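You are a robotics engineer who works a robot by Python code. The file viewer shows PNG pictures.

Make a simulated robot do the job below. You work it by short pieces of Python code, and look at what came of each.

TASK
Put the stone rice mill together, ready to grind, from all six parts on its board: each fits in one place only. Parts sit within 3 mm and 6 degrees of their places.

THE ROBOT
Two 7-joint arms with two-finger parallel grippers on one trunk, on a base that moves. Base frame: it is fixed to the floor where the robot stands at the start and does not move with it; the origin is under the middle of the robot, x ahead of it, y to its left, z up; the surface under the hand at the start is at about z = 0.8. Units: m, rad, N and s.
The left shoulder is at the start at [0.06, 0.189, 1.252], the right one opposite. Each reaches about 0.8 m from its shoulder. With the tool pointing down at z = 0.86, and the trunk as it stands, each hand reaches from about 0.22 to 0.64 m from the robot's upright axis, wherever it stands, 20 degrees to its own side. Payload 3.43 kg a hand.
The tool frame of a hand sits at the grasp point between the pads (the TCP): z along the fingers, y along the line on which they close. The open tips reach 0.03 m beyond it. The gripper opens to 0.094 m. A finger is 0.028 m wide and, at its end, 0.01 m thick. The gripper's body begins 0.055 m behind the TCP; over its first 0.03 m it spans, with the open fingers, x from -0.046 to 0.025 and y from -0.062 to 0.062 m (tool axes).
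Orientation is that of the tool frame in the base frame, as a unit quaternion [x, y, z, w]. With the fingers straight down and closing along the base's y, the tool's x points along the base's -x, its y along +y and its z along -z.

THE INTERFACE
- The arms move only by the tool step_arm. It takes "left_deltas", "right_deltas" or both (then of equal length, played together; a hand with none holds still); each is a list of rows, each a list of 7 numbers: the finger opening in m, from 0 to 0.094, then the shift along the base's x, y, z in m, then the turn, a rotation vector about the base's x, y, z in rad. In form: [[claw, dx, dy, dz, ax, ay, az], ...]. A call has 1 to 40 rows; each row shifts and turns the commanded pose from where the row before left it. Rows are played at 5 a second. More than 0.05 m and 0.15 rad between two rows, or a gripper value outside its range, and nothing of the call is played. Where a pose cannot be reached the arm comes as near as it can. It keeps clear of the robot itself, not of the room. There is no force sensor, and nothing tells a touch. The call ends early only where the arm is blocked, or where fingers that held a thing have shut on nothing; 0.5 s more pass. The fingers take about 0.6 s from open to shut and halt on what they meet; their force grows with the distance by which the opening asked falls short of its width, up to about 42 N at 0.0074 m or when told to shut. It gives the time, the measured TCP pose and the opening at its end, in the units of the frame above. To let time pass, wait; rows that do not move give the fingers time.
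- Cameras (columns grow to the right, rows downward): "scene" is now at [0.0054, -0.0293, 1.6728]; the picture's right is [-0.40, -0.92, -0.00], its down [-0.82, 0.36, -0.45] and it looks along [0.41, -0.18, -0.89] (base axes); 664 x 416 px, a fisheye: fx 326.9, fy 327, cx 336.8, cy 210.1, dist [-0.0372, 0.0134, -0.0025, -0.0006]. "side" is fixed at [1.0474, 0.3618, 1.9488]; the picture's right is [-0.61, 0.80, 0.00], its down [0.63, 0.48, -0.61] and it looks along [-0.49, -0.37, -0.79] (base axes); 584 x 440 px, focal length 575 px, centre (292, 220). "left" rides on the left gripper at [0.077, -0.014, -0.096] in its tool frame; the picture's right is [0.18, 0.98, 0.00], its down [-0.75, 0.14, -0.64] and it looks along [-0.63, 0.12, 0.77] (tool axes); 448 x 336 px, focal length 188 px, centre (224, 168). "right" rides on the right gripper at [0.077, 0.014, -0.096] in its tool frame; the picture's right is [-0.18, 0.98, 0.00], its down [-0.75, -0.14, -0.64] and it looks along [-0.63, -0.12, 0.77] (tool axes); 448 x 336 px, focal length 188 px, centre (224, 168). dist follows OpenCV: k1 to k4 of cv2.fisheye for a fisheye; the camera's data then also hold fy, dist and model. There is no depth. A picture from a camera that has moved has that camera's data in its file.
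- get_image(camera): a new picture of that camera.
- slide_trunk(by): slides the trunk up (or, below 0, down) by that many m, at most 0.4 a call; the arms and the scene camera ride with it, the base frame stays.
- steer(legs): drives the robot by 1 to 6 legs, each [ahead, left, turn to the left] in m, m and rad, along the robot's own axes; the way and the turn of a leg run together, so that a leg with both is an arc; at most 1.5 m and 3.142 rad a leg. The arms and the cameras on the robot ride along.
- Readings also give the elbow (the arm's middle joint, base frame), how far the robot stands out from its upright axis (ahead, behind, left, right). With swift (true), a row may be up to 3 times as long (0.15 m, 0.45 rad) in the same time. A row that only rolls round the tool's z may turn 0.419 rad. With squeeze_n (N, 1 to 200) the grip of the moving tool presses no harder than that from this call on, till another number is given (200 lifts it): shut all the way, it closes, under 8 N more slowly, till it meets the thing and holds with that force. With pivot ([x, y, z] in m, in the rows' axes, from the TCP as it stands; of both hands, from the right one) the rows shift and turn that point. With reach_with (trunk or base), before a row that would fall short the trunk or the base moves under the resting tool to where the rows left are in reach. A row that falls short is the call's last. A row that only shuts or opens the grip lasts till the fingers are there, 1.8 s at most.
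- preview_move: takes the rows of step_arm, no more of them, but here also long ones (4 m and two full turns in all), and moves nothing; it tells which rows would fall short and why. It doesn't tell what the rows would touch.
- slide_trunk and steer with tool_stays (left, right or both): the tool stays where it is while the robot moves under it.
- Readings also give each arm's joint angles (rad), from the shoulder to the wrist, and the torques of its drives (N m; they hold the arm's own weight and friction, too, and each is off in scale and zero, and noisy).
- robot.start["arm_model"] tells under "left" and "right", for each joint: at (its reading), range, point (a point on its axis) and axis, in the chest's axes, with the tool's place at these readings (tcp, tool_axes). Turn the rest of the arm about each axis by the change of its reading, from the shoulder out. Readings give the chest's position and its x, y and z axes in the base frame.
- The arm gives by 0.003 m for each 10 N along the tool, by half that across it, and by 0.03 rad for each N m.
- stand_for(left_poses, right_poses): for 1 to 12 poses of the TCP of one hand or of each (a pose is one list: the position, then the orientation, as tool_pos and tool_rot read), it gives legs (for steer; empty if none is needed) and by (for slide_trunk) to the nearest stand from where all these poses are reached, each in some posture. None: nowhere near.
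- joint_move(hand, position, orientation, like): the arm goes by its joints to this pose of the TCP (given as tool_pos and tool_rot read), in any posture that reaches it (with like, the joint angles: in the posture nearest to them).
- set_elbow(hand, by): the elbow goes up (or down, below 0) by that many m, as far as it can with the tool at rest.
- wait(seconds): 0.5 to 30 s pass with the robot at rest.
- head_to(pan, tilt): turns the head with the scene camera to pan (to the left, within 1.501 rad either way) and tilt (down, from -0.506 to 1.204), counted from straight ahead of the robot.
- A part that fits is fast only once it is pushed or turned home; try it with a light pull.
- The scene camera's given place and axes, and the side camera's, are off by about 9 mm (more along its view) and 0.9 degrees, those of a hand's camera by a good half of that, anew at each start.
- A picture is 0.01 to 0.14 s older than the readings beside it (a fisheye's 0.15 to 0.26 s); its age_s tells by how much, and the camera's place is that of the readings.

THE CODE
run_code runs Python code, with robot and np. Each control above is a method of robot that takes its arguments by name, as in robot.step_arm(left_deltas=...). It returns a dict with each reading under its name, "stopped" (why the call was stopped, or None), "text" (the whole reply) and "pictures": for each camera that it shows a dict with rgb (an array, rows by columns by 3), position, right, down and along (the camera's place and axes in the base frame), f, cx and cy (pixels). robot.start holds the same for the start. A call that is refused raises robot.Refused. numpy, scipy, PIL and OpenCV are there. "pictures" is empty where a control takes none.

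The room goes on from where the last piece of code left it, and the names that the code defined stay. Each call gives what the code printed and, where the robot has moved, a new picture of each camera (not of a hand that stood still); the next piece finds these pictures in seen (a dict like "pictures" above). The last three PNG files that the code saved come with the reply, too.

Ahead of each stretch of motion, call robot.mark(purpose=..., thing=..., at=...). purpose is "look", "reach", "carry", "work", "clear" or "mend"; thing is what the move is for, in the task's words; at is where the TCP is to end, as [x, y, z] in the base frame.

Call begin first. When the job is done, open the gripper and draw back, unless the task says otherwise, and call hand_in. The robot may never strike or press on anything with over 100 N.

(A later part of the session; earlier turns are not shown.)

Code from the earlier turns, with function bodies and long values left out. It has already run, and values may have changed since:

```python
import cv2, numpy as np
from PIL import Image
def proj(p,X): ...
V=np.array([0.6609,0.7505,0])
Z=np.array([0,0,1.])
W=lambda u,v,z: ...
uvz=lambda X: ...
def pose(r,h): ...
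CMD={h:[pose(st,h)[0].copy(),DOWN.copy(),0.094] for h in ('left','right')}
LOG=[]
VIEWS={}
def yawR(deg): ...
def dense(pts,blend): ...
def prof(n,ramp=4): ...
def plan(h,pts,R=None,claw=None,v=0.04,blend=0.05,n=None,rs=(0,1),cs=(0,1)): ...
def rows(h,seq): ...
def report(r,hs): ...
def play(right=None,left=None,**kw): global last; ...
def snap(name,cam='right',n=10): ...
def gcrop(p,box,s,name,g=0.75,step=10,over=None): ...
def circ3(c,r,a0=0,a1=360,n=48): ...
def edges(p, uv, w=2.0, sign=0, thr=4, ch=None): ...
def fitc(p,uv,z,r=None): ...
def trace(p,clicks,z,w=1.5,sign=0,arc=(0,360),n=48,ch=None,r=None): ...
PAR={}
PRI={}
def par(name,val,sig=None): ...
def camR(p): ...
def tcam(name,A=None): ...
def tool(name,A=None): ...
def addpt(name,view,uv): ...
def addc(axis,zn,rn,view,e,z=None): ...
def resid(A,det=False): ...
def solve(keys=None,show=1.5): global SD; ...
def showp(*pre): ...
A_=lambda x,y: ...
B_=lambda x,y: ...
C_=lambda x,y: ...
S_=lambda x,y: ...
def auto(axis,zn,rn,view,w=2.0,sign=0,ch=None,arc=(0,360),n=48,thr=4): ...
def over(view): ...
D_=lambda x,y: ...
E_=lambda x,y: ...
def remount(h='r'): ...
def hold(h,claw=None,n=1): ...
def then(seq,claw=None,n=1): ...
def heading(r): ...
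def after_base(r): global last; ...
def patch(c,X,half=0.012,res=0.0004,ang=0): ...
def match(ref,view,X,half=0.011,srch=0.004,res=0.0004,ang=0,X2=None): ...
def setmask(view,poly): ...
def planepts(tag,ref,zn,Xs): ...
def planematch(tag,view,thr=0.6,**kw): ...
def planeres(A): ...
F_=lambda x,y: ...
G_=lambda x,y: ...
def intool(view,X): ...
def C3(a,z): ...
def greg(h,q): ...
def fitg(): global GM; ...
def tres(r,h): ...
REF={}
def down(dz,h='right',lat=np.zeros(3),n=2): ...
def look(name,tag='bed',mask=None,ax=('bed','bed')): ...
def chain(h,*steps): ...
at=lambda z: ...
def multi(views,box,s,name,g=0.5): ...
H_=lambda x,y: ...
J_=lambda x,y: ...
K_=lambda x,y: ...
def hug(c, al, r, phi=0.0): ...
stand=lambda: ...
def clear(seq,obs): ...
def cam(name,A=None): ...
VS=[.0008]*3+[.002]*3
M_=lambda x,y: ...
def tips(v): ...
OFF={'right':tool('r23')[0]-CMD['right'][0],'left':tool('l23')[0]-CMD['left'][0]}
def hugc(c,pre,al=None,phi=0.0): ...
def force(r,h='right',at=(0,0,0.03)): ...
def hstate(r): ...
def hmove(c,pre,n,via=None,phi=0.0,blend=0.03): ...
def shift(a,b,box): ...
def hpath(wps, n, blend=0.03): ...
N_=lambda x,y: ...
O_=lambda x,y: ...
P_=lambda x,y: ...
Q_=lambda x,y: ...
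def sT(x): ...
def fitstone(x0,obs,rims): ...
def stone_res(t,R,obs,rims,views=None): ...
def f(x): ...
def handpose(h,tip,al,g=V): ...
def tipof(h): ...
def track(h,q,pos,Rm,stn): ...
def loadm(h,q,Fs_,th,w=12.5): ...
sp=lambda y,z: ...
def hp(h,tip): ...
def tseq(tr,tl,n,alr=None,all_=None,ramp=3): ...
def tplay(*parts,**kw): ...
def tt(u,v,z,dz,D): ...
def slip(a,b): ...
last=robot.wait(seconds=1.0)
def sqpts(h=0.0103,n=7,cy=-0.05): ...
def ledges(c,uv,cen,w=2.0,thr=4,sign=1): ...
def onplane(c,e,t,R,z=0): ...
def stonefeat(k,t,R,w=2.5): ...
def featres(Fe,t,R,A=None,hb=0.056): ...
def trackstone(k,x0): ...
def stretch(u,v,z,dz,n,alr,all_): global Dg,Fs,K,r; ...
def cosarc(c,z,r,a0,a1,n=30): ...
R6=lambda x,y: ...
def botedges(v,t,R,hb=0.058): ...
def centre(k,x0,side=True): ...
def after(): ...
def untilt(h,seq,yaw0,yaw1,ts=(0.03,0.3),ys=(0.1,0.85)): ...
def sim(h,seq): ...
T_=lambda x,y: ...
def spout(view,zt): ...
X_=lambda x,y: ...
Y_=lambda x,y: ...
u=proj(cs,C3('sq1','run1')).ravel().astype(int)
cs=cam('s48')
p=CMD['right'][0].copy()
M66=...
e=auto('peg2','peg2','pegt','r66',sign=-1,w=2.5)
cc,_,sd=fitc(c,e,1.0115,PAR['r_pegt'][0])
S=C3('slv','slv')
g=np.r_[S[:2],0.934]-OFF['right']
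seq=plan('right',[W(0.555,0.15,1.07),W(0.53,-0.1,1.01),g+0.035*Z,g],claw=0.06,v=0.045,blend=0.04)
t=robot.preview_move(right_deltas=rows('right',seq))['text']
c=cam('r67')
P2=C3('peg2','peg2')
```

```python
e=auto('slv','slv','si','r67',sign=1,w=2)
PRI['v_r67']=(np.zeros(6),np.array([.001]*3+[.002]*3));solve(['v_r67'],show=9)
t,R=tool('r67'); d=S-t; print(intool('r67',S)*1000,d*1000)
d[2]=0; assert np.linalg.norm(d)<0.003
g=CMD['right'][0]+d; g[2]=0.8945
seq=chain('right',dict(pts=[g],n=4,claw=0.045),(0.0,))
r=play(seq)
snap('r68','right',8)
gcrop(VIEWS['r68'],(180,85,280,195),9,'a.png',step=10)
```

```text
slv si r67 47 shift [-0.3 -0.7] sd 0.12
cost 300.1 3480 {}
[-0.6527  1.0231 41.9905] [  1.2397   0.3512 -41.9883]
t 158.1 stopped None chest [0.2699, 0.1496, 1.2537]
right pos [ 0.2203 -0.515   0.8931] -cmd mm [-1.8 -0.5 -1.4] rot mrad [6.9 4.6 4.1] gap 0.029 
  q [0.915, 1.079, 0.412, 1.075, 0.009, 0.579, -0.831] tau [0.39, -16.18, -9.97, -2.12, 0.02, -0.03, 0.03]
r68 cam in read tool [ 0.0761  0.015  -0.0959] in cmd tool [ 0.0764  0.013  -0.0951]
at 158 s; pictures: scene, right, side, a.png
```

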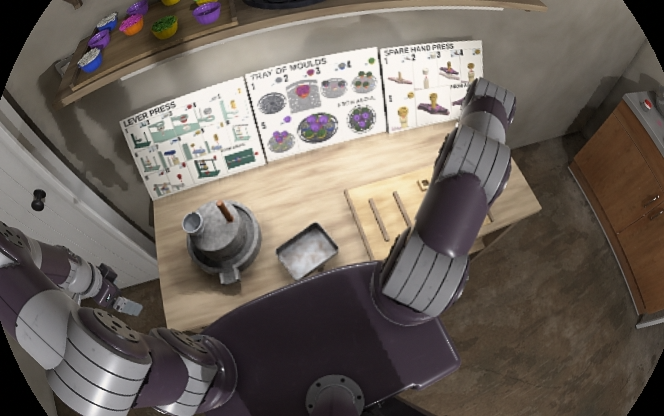

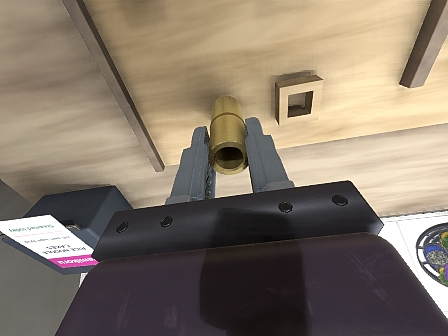

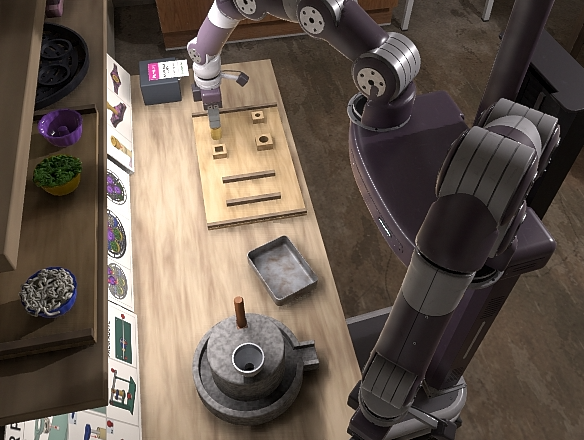

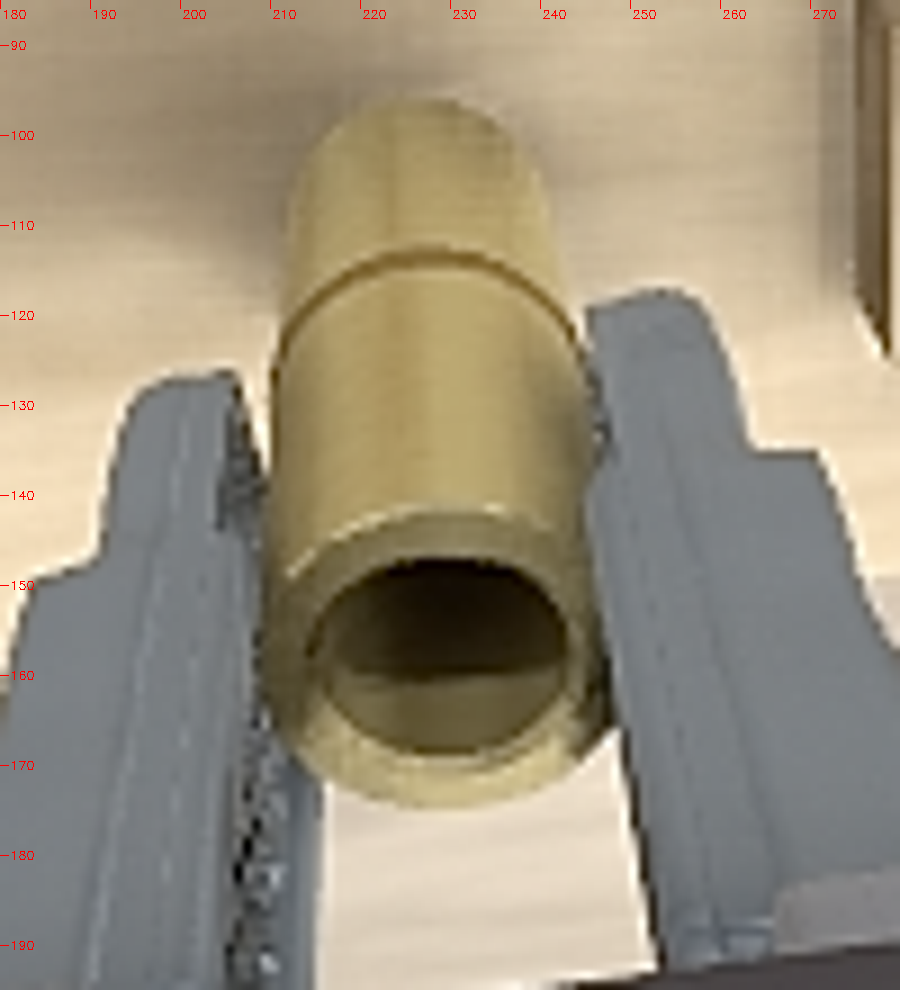

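```python
P2=C3('peg2','peg2'); P2[:2]=[0.6695,-0.0391]
p=CMD['right'][0].copy()
g=np.array([0.6696,-0.0388,1.116])
seq=plan('right',[p+0.08*Z,W(0.535,-0.08,1.07),W(0.565,0.13,1.12),g+0.008*Z-0.04*V,g],v=0.043,blend=0.04)
print(len(seq)); print(np.round([uvz(s[0]) for s in seq],3))
t=robot.preview_move(right_deltas=rows('right',seq))['text'];print(t)
tc=tcam('r68')
gcrop(VIEWS['r68'],(180,85,280,195),9,'a.png',step=10,over=[proj(tc,circ3(np.array([0,0,0.002]),0.0097,0,360,24)),proj(tc,circ3(np.array([0,0,0.002]),0.015,0,360,24)),proj(tc,circ3(np.array([0,0,0.083]),0.015,0,360,24))])
```

```text
21
[[ 0.507 -0.239  0.903]
 [ 0.507 -0.239  0.926]
 [ 0.507 -0.235  0.961]
 [ 0.512 -0.21   0.992]
 [ 0.518 -0.174  1.014]
 [ 0.525 -0.138  1.035]
 [ 0.531 -0.102  1.056]
 [ 0.537 -0.064  1.073]
 [ 0.543 -0.024  1.083]
 [ 0.549  0.017  1.093]
 [ 0.555  0.058  1.103]
 [ 0.56   0.098  1.112]
 [ 0.562  0.14   1.119]
 [ 0.557  0.181  1.121]
 [ 0.551  0.223  1.122]
 [ 0.545  0.265  1.122]
 [ 0.538  0.307  1.123]
 [ 0.532  0.347  1.123]
 [ 0.529  0.382  1.121]
 [ 0.528  0.405  1.118]
 [ 0.528  0.413  1.116]]
every row is in reach
at 158 s; pictures: scene, side, a.png
```

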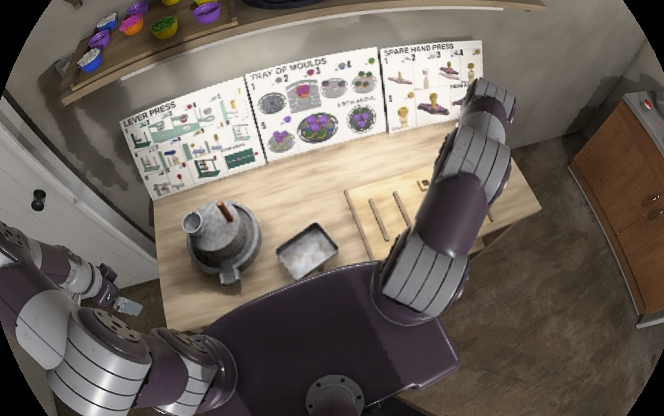

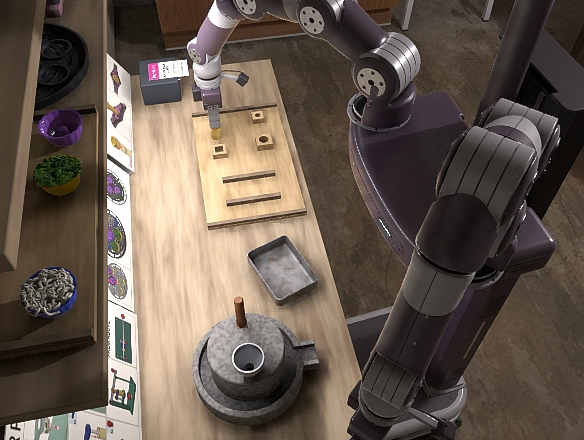

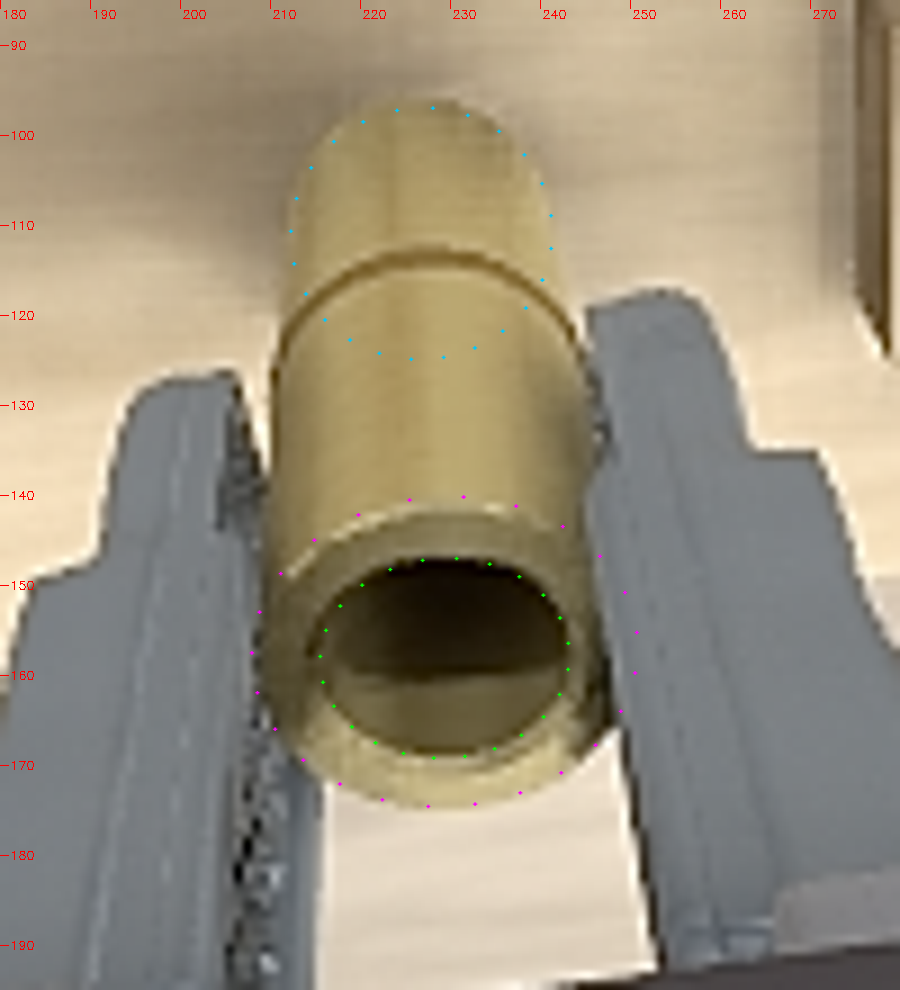

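```python
robot.mark(purpose='carry',thing='bamboo sleeve',at=[0.6695,-0.0391,1.002])
r=play(seq)
REF['right']=tres(last,'right')
M69=[[(168,200),(190,124),(208,122),(209,94),(243,94),(246,114),(262,114),(297,190)],[(266,42),(326,42),(326,102),(266,102)],[(214,64),(236,64),(238,100),(214,100)]]
x=look('r69','top',M69,('peg2','peg2')); snap('s69','side',10)
c=cam('r69'); tc=tcam('r69'); t,R=tool('r69'); print(t,R)
gcrop(VIEWS['r69'],(180,60,280,180),9,'a.png',step=10,over=[proj(tc,circ3(np.array([0,0,0.002]),0.0097,0,360,24)),proj(c,circ3(P2,0.0069,0,360,24)),proj(tc,circ3(np.array([0,0,0.083]),0.015,0,360,24)),np.array([proj(c,PAR['p_q%d'%i]) for i in (1,2,3,4)]).reshape(-1,2)])
B=t+R@np.array([0.0002,-0.0004,0.0835]); print(B,(P2-B)*1000)
gcrop(VIEWS['s69'],(u[0]-30,u[1]-55,u[0]+25,u[1]+10),15,'b.png',step=5,over=[proj(cs,circ3(P2,0.0069,0,360,24)),proj(cs,circ3(B,0.015,0,360,24))])
```

```text
t 163.4 stopped None chest [0.2714, 0.1509, 1.2531]
right pos [ 0.6688 -0.0396  1.1141] -cmd mm [-0.8 -0.8 -1.9] rot mrad [1.3 6.7 4.1] gap 0.029 
  q [-0.623, 0.541, 0.346, 1.361, 0.002, 0.888, 0.714] tau [0.01, -13.58, -10.81, -3.69, -0.08, 0.1, 0.07]
r69 cam in read tool [ 0.0766  0.0146 -0.0973] in cmd tool [ 0.0762  0.0135 -0.0958]
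top r69 5 [-0.46 -0.51  0.9 ] [0.05 0.09 0.06]
cost 300.7 3496 {}
r69 target in tool [ -0.1   0.2 103.6]
[ 0.6691 -0.0397  1.1151] [[-0.7506  0.6608  0.002 ]
 [ 0.6608  0.7506  0.001 ]
 [-0.0009  0.0021 -1.    ]]
[ 0.6688 -0.0398  1.0316] [  0.6954   0.6635 -20.0593]
at 163 s; pictures: scene, right, side, a.png, b.png
```

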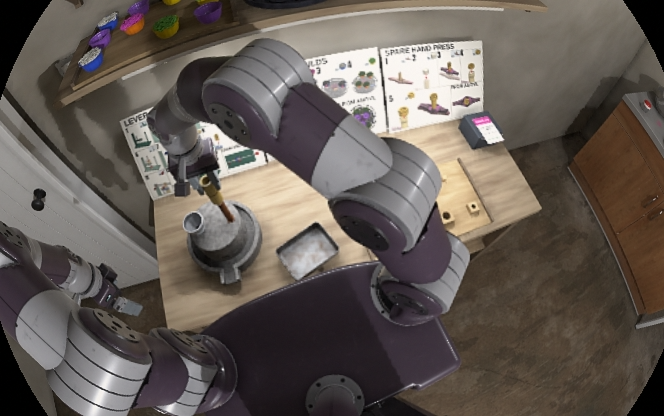

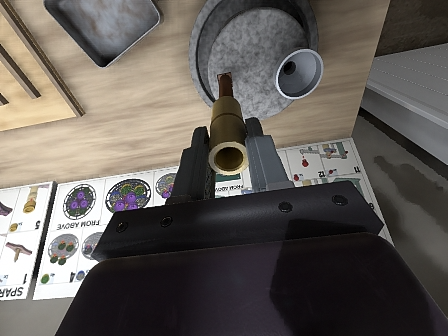

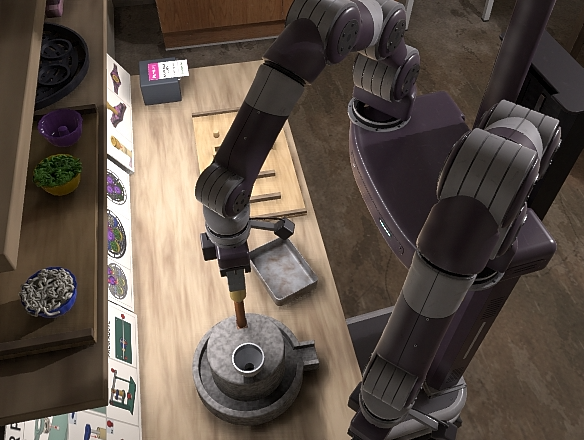

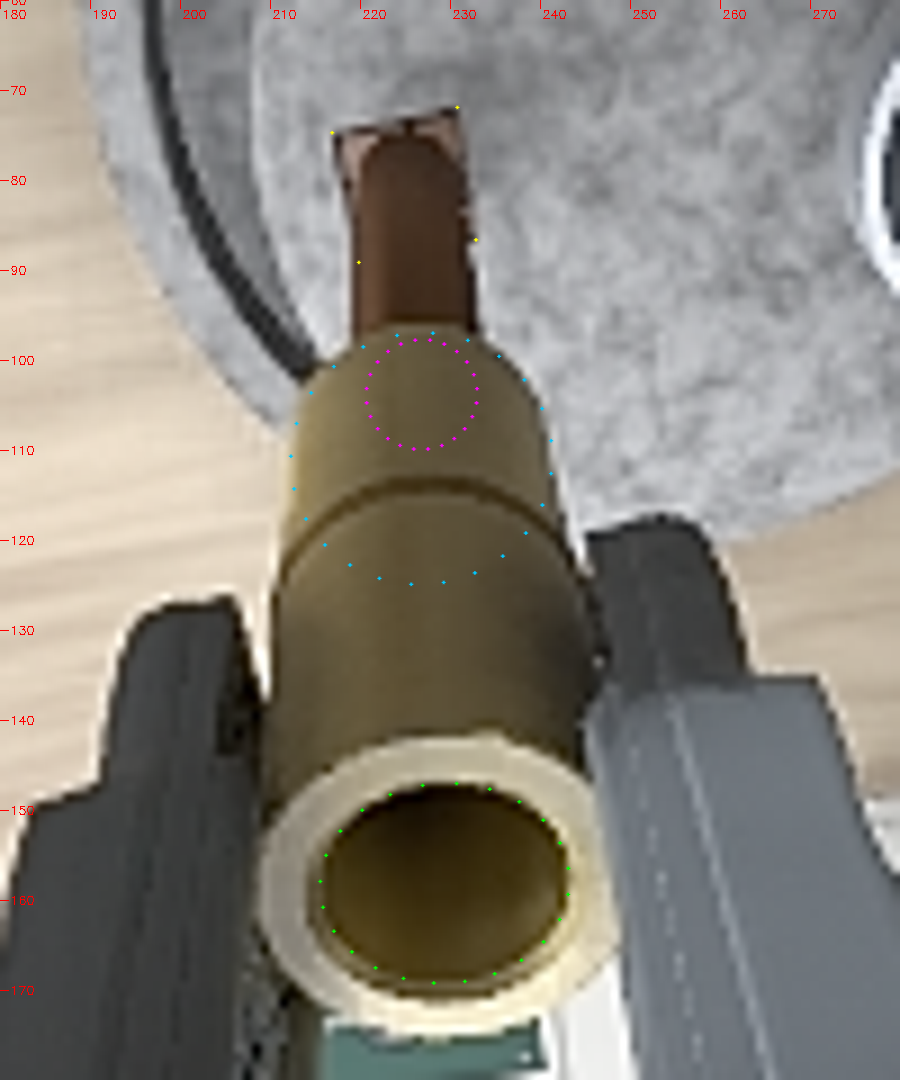

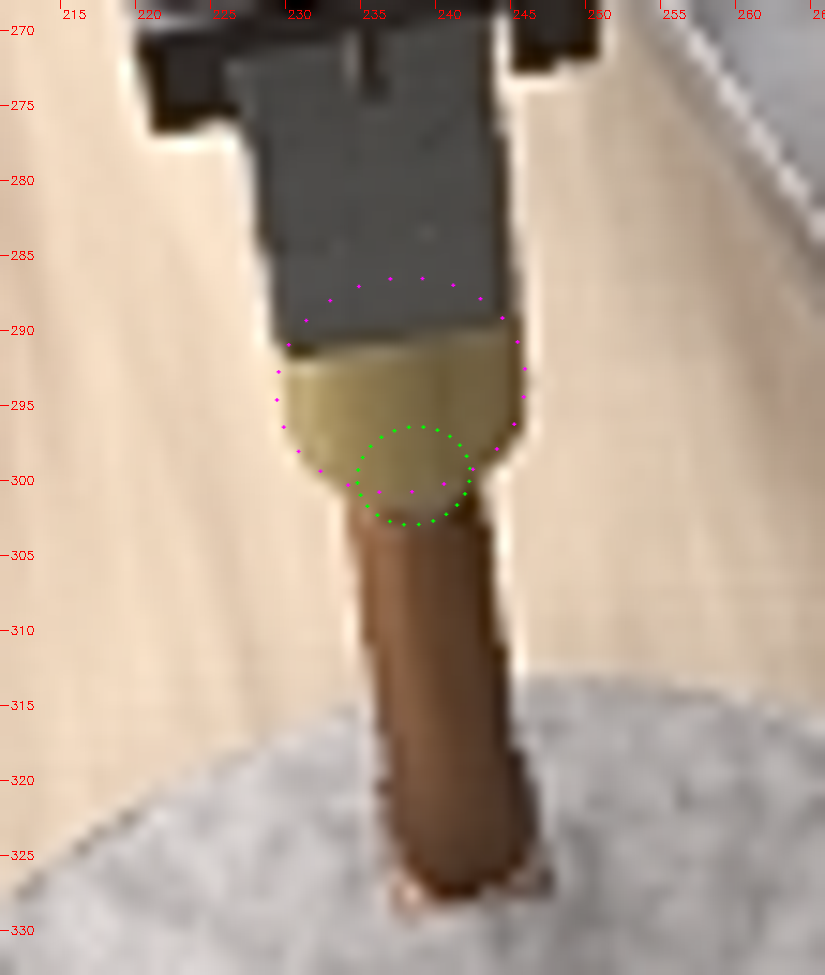

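```python
r,F=down(0.030,lat=np.array([0.0004,0.0004,0]),n=6)
snap('r70','right',6); snap('s70','side',6)
tc=tcam('r69')
gcrop(VIEWS['r70'],(180,60,280,180),8,'a.png',step=10,over=[proj(tc,circ3(np.array([0,0,0.002]),0.0097,0,360,24)),proj(tc,circ3(np.array([0,0,0.083]),0.015,0,360,24))])
gcrop(VIEWS['s70'],(u[0]-30,u[1]-55,u[0]+25,u[1]+10),14,'b.png',step=5)
```

```text
t 164.8 stopped None chest [0.2715, 0.151, 1.2531]
right pos [ 0.668  -0.0386  1.0843] -cmd mm [-2.  -0.2 -1.7] rot mrad [1.3 6.7 4.1] gap 0.029 
  q [-0.625, 0.586, 0.375, 1.354, 0.002, 0.824, 0.716] tau [0.74, -14.47, -10.74, -3.38, 0.06, -0.03, -0.03]
right force on tool (u,v,z) [-0.2 -0.3  0.1]
r70 cam in read tool [ 0.0754  0.0165 -0.0965] in cmd tool [ 0.0762  0.0151 -0.0952]
at 165 s; pictures: scene, right, side, a.png, b.png
```

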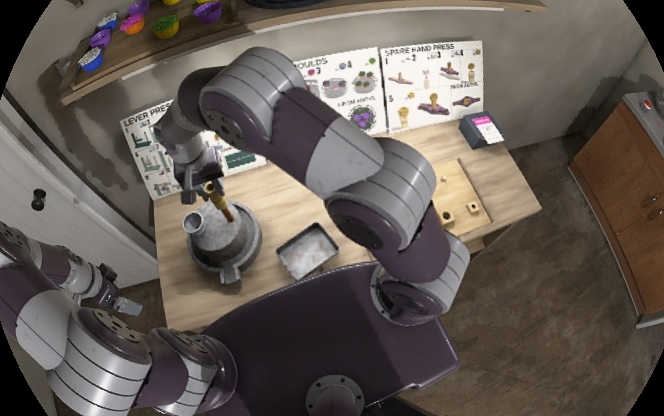

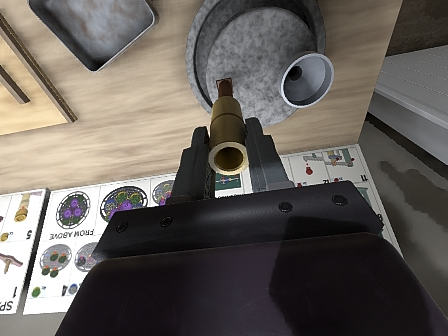

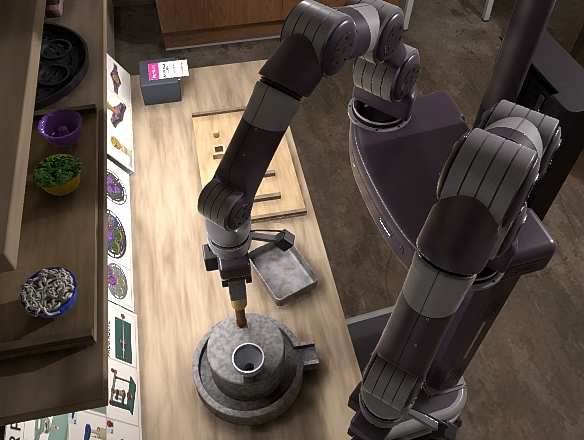

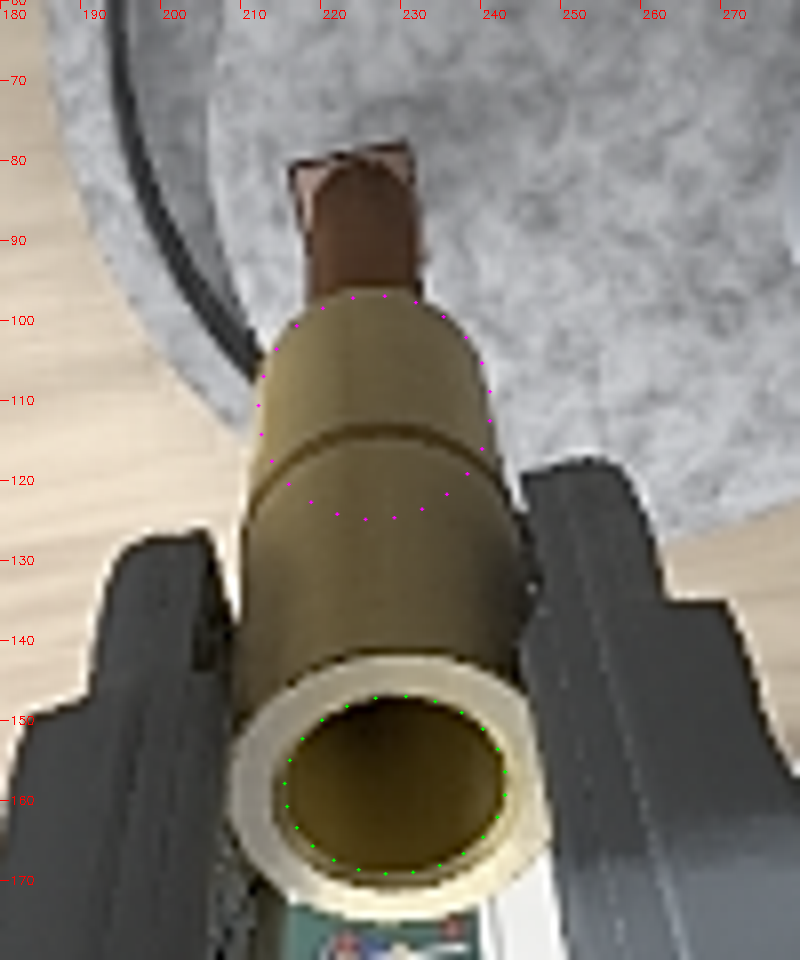

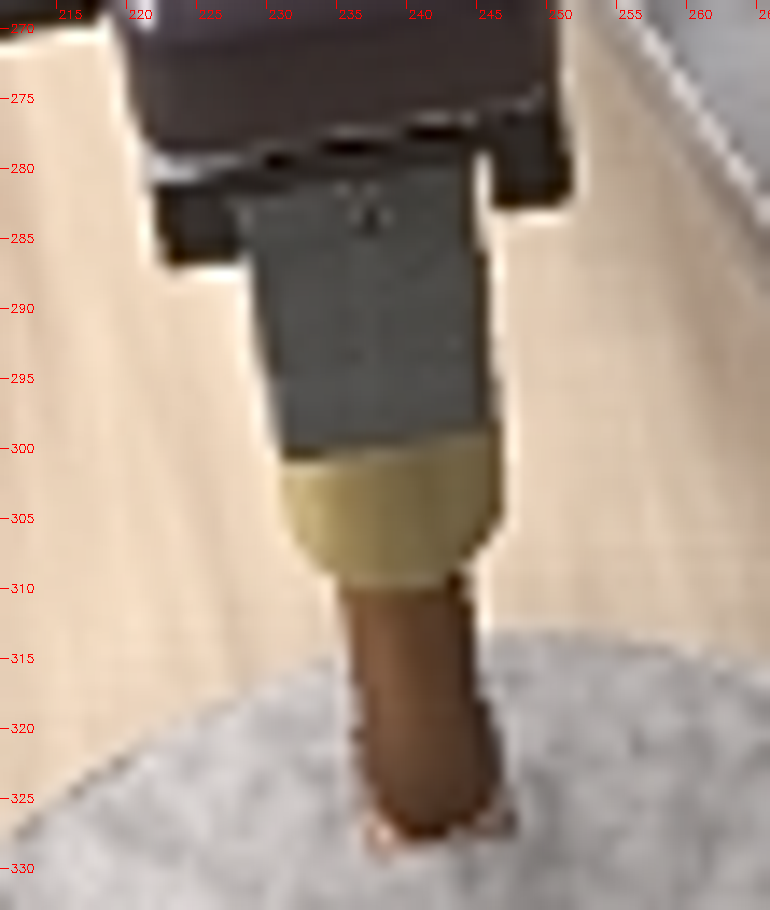

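```python
r,F=down(0.082,lat=np.array([-0.0002,-0.0004,0]),n=10)
if F[2]<6:
    robot.mark(purpose='work',thing='bamboo sleeve',at=[0.6695,-0.0391,1.001])
    r,F=down(0.008,n=3)
snap('r71','right',6); snap('s71','side',6)
gcrop(VIEWS['r71'],(180,80,280,200),8,'a.png',step=10,over=[proj(tc,circ3(np.array([0,0,0.002]),0.0097,0,360,24)),proj(tc,circ3(np.array([0,0,0.083]),0.015,0,360,24))])
gcrop(VIEWS['s71'],(u[0]-30,u[1]-45,u[0]+25,u[1]+20),14,'b.png',step=5,over=[proj(cs,circ3(C3('sq1','run1'),0.015,0,360,24))])
```

```text
t 167.0 stopped None chest [0.2715, 0.151, 1.2531]
right pos [ 0.6695 -0.0388  1.0045] -cmd mm [-0.3  0.   0.5] rot mrad [0.6 4.8 4.1] gap 0.029 
  q [-0.625, 0.733, 0.438, 1.306, 0.002, 0.661, 0.716] tau [-0.09, -13.53, -9.83, -2.69, 0.09, -0.12, 0.0]
right force on tool (u,v,z) [-0.1 -1.2  3.6]
t 167.8 stopped None chest [0.269, 0.1512, 1.2532]
right pos [ 0.669  -0.0401  1.0029] -cmd mm [-0.8 -1.3  6.9] rot mrad [-0.1  3.   2.2] gap 0.029 
  q [-0.625, 0.74, 0.438, 1.299, -0.002, 0.66, 0.716] tau [-1.03, -7.21, -5.08, -0.65, 0.44, -0.85, -0.04]
right force on tool (u,v,z) [-1.  -4.9 19.9]
r71 cam in read tool [ 0.0784  0.0145 -0.0968] in cmd tool [ 0.0779  0.0131 -0.1038]
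at 168 s; pictures: scene, right, side, a.png, b.png
```

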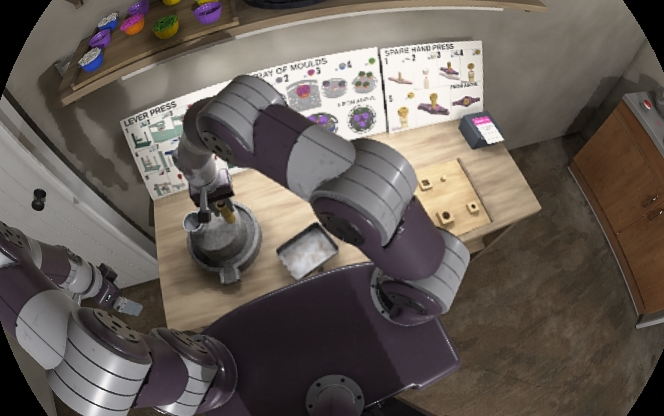

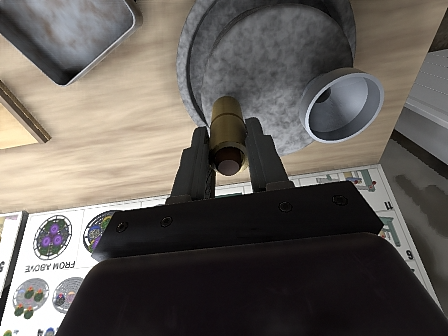

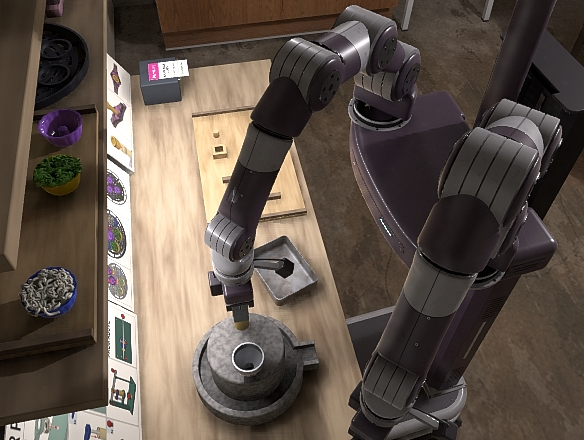

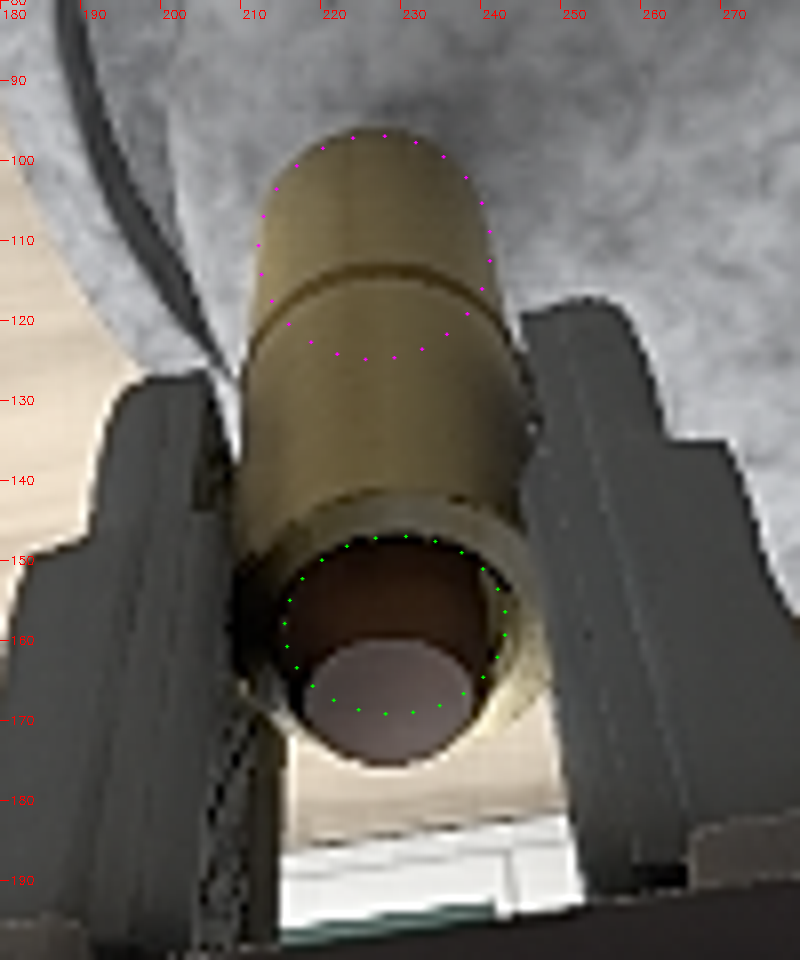

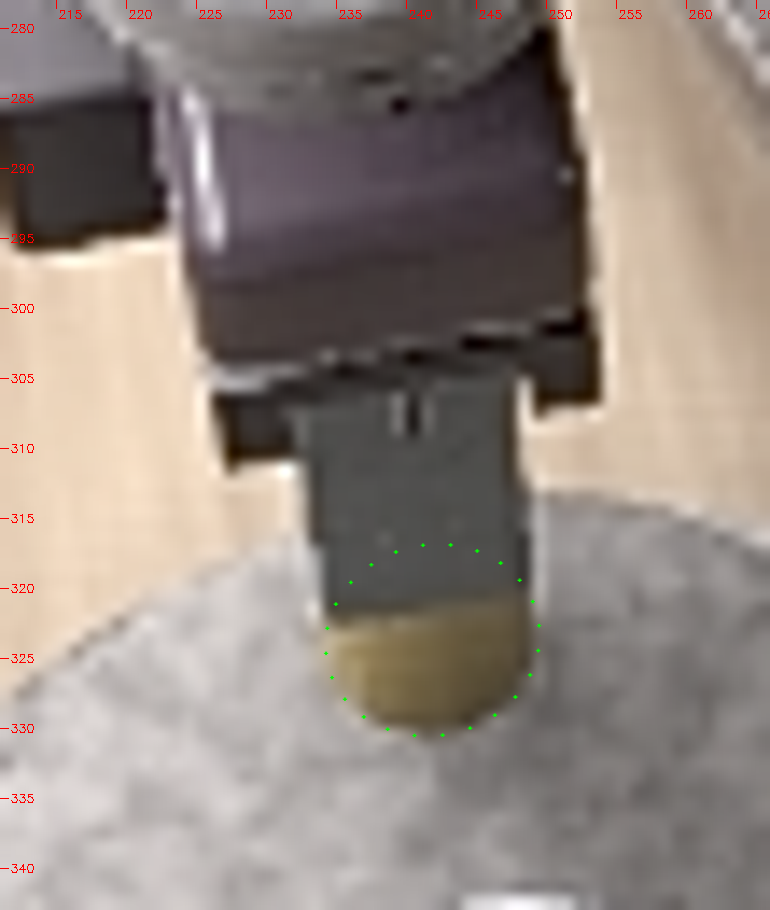

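```python
p=CMD['right'][0].copy(); g=W(0.545,0.21,1.085)
seq=chain('right',dict(pts=[np.r_[p[:2],1.004]],n=2),(0.058,),dict(pts=[np.r_[p[:2],1.09],g],v=0.04,blend=0.025))
print(np.round([uvz(s[0]) for s in seq],3))
t=robot.preview_move(right_deltas=rows('right',seq))['text'];print(t); assert 'every row' in t
robot.mark(purpose='clear',thing='bamboo sleeve',at=list(g))
r=play(seq)
snap('r72','right',10); snap('s72','side',12); snap('c72','scene',10); snap('l72','left',10)
Bc=np.r_[PAR['a_bed'],0.9182]
gcrop(VIEWS['s72'],(185,285,325,430),7,'a.png',step=10,over=[proj(cs,circ3(C3('sq1','run1'),0.015,0,360,24)),proj(cs,circ3(P2,0.0069,0,360,24)),proj(cs,circ3(np.r_[PAR['a_feed1'],0.963],0.029,0,360,36)),proj(cs,circ3(Bc,0.075,0,360,72))])
gcrop(VIEWS['r72'],(290,0,448,140),6,'b.png',step=10)
gcrop(VIEWS['l72'],(0,0,448,336),2.2,'c.png',step=50)
```

```text
[[0.528 0.414 1.   ]
 [0.528 0.414 1.004]
 [0.528 0.414 1.004]
 [0.528 0.414 1.012]
 [0.528 0.414 1.034]
 [0.528 0.414 1.066]
 [0.53  0.389 1.089]
 [0.534 0.35  1.088]
 [0.537 0.311 1.087]
 [0.54  0.272 1.087]
 [0.543 0.239 1.086]
 [0.544 0.218 1.085]
 [0.545 0.21  1.085]]
every row is in reach
t 170.9 stopped None chest [0.2713, 0.1499, 1.254]
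right pos [ 0.5472 -0.204   1.0846] -cmd mm [-0.6 -1.4 -0.4] rot mrad [1.7 2.3 2.2] gap 0.0578 
  q [-0.173, 0.307, 0.515, 1.686, 0.007, 0.628, 0.258] tau [-0.21, -10.98, -9.95, -3.08, 0.01, 0.09, -0.03]
r72 cam in read tool [ 0.0769  0.0154 -0.0948] in cmd tool [ 0.0762  0.0138 -0.0946]
l72 cam in read tool [ 0.0755 -0.0147 -0.0954] in cmd tool [ 0.0773 -0.0141 -0.0931]
at 171 s; pictures: scene, right, side, a.png, b.png, c.png
```

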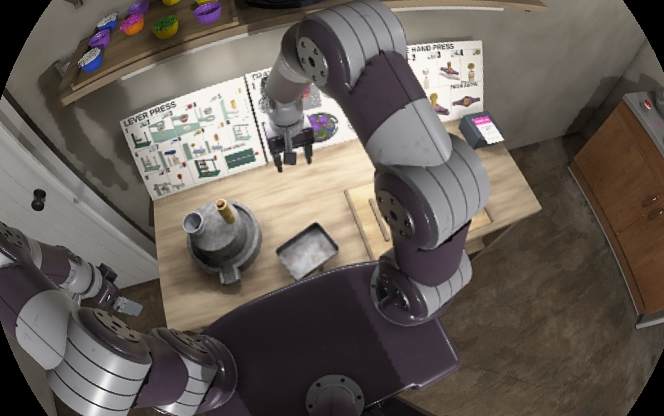

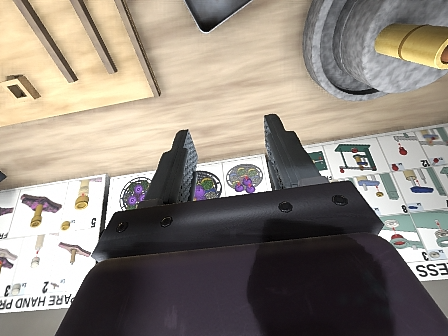

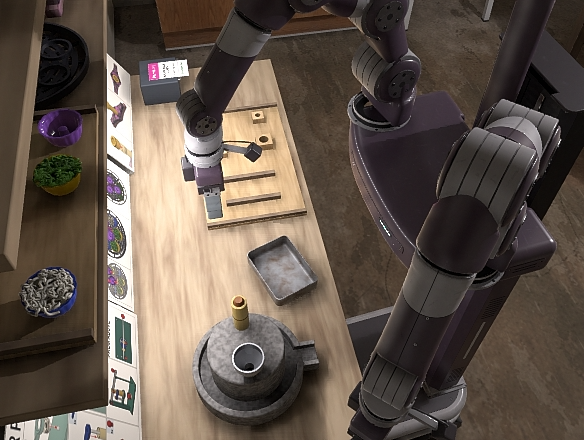

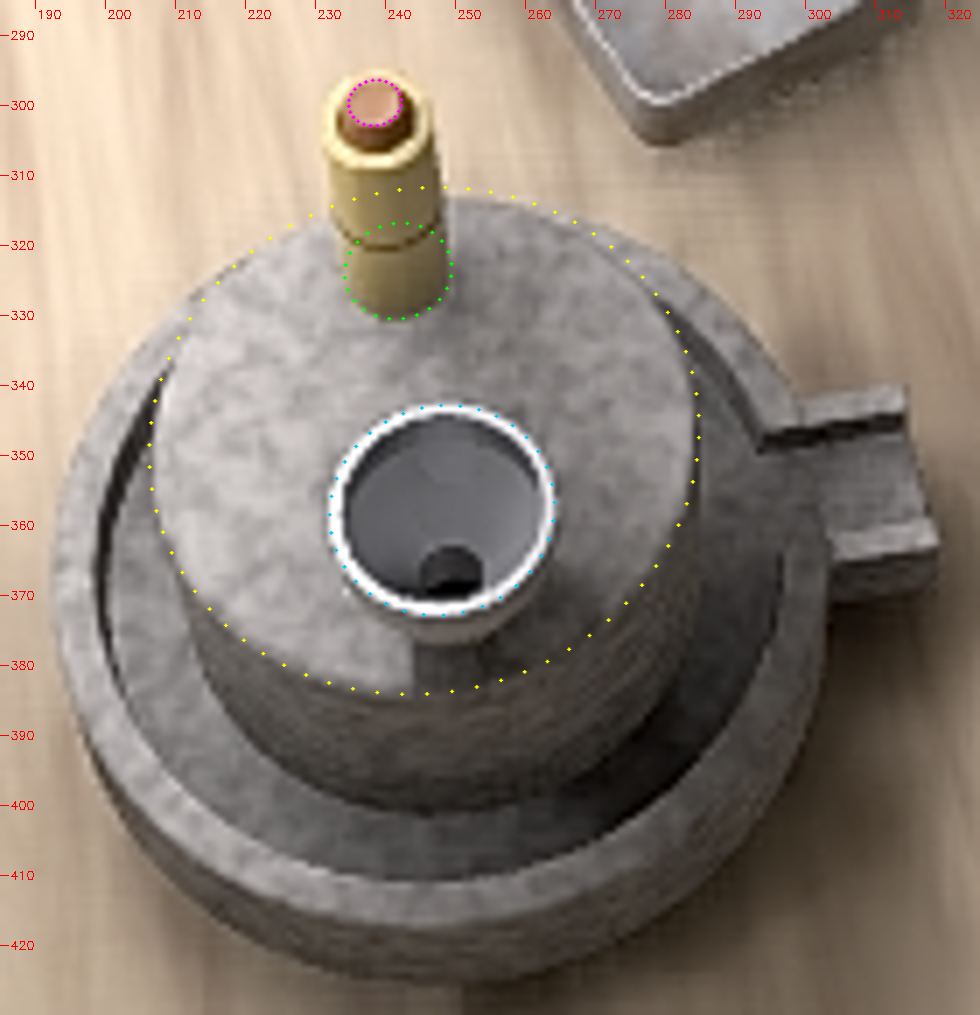

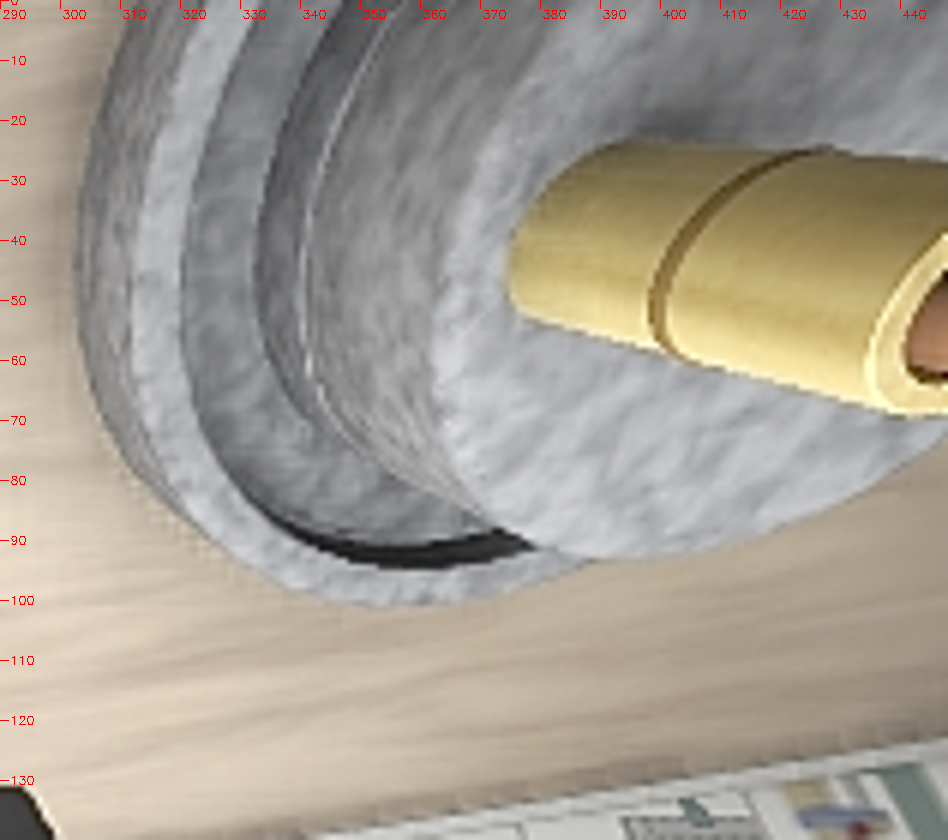

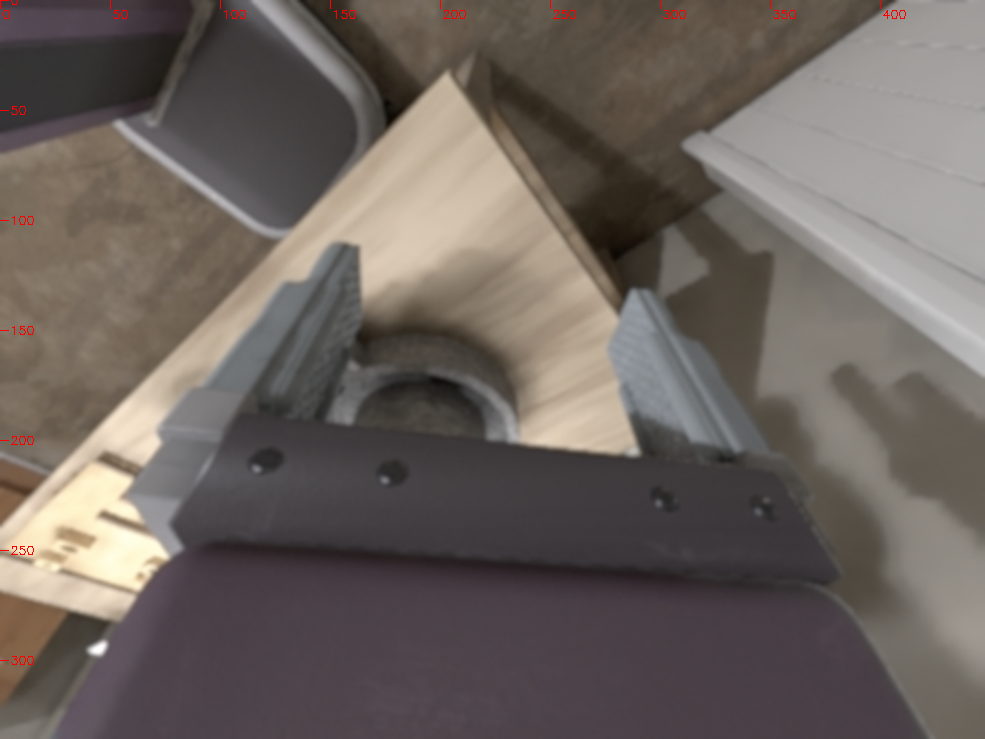

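```python
print('runner',shift('s48','s72',(212,333,232,362)))
print('basin',shift('s48','s72',(200,385,290,425)))
print('hopper',shift('s59','s72',(230,341,266,376)))
gcrop(VIEWS['s71'],(185,100,255,175),11,'a.png',step=10)
s0=robot.start['pictures']['side']['rgb'] if 'pictures' in robot.start and 'side' in robot.start['pictures'] else None
Image.fromarray(np.hstack([np.asarray(s0).astype(np.uint8),np.clip(VIEWS['s72']['rgb'],0,255).astype(np.uint8)])).save('b.png')
gcrop(VIEWS['c72'],(170,185,280,295),8,'c.png',step=10)
```

```text
runner [-0.33  0.16  0.94]
basin [-0.    0.    0.99]
hopper [0.15 0.16 0.97]
at 171 s; pictures: a.png, b.png, c.png
```

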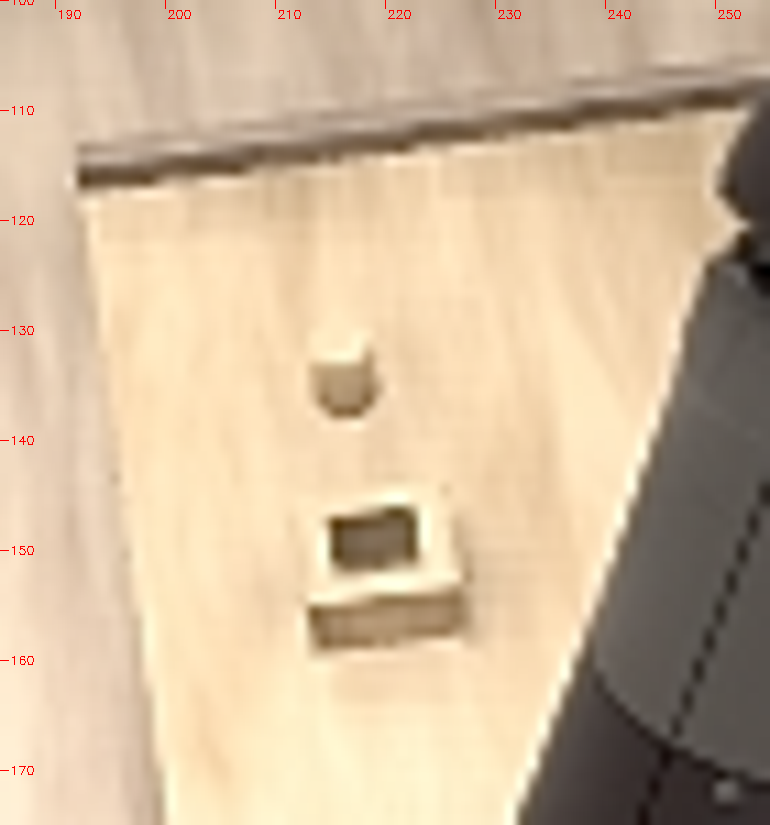

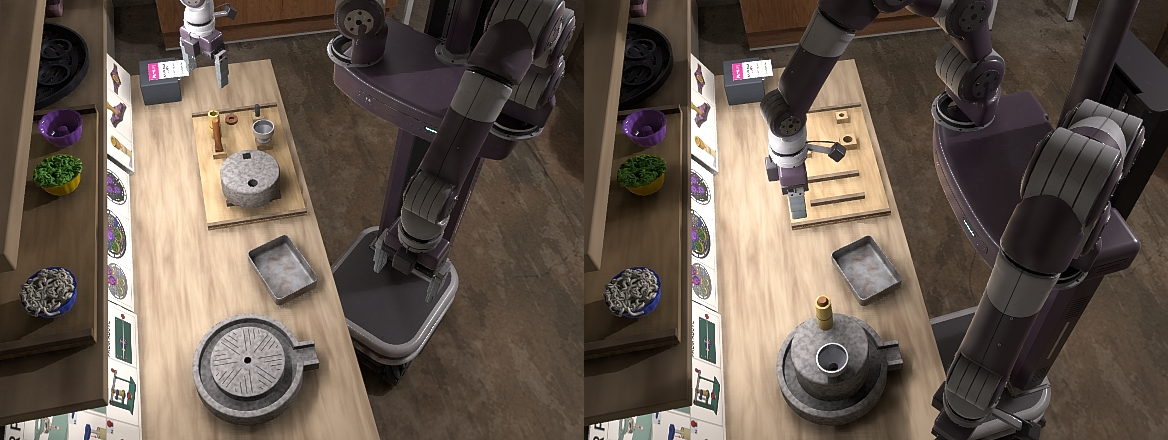

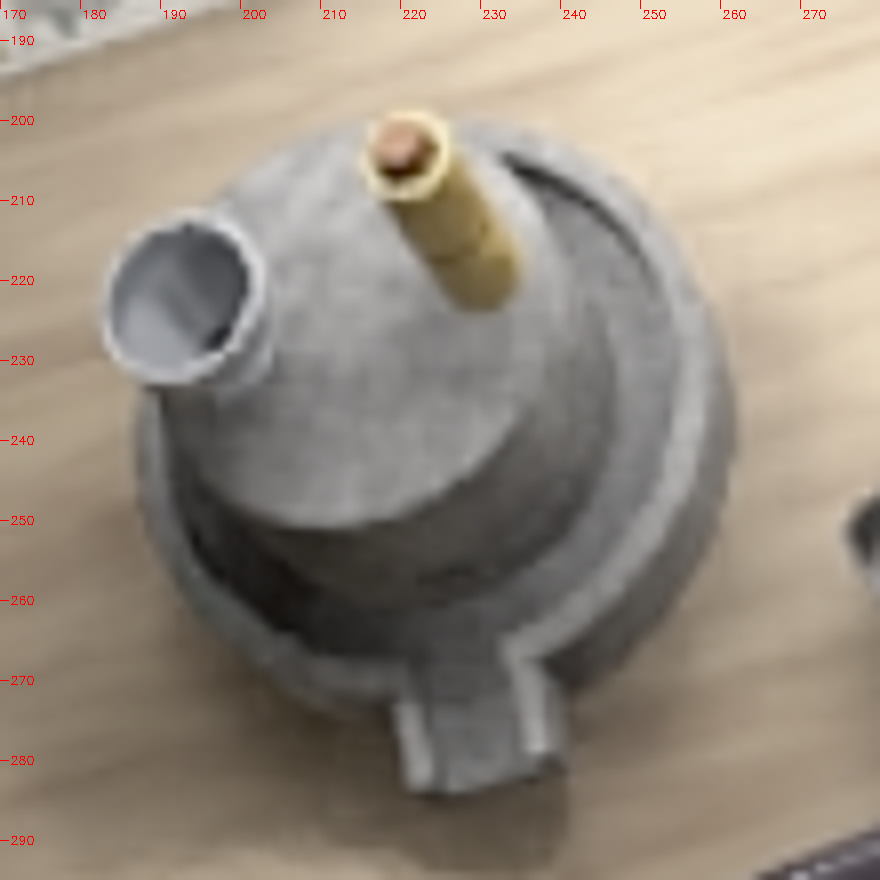

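Request:
hand_in()

```text
Handed in.
```

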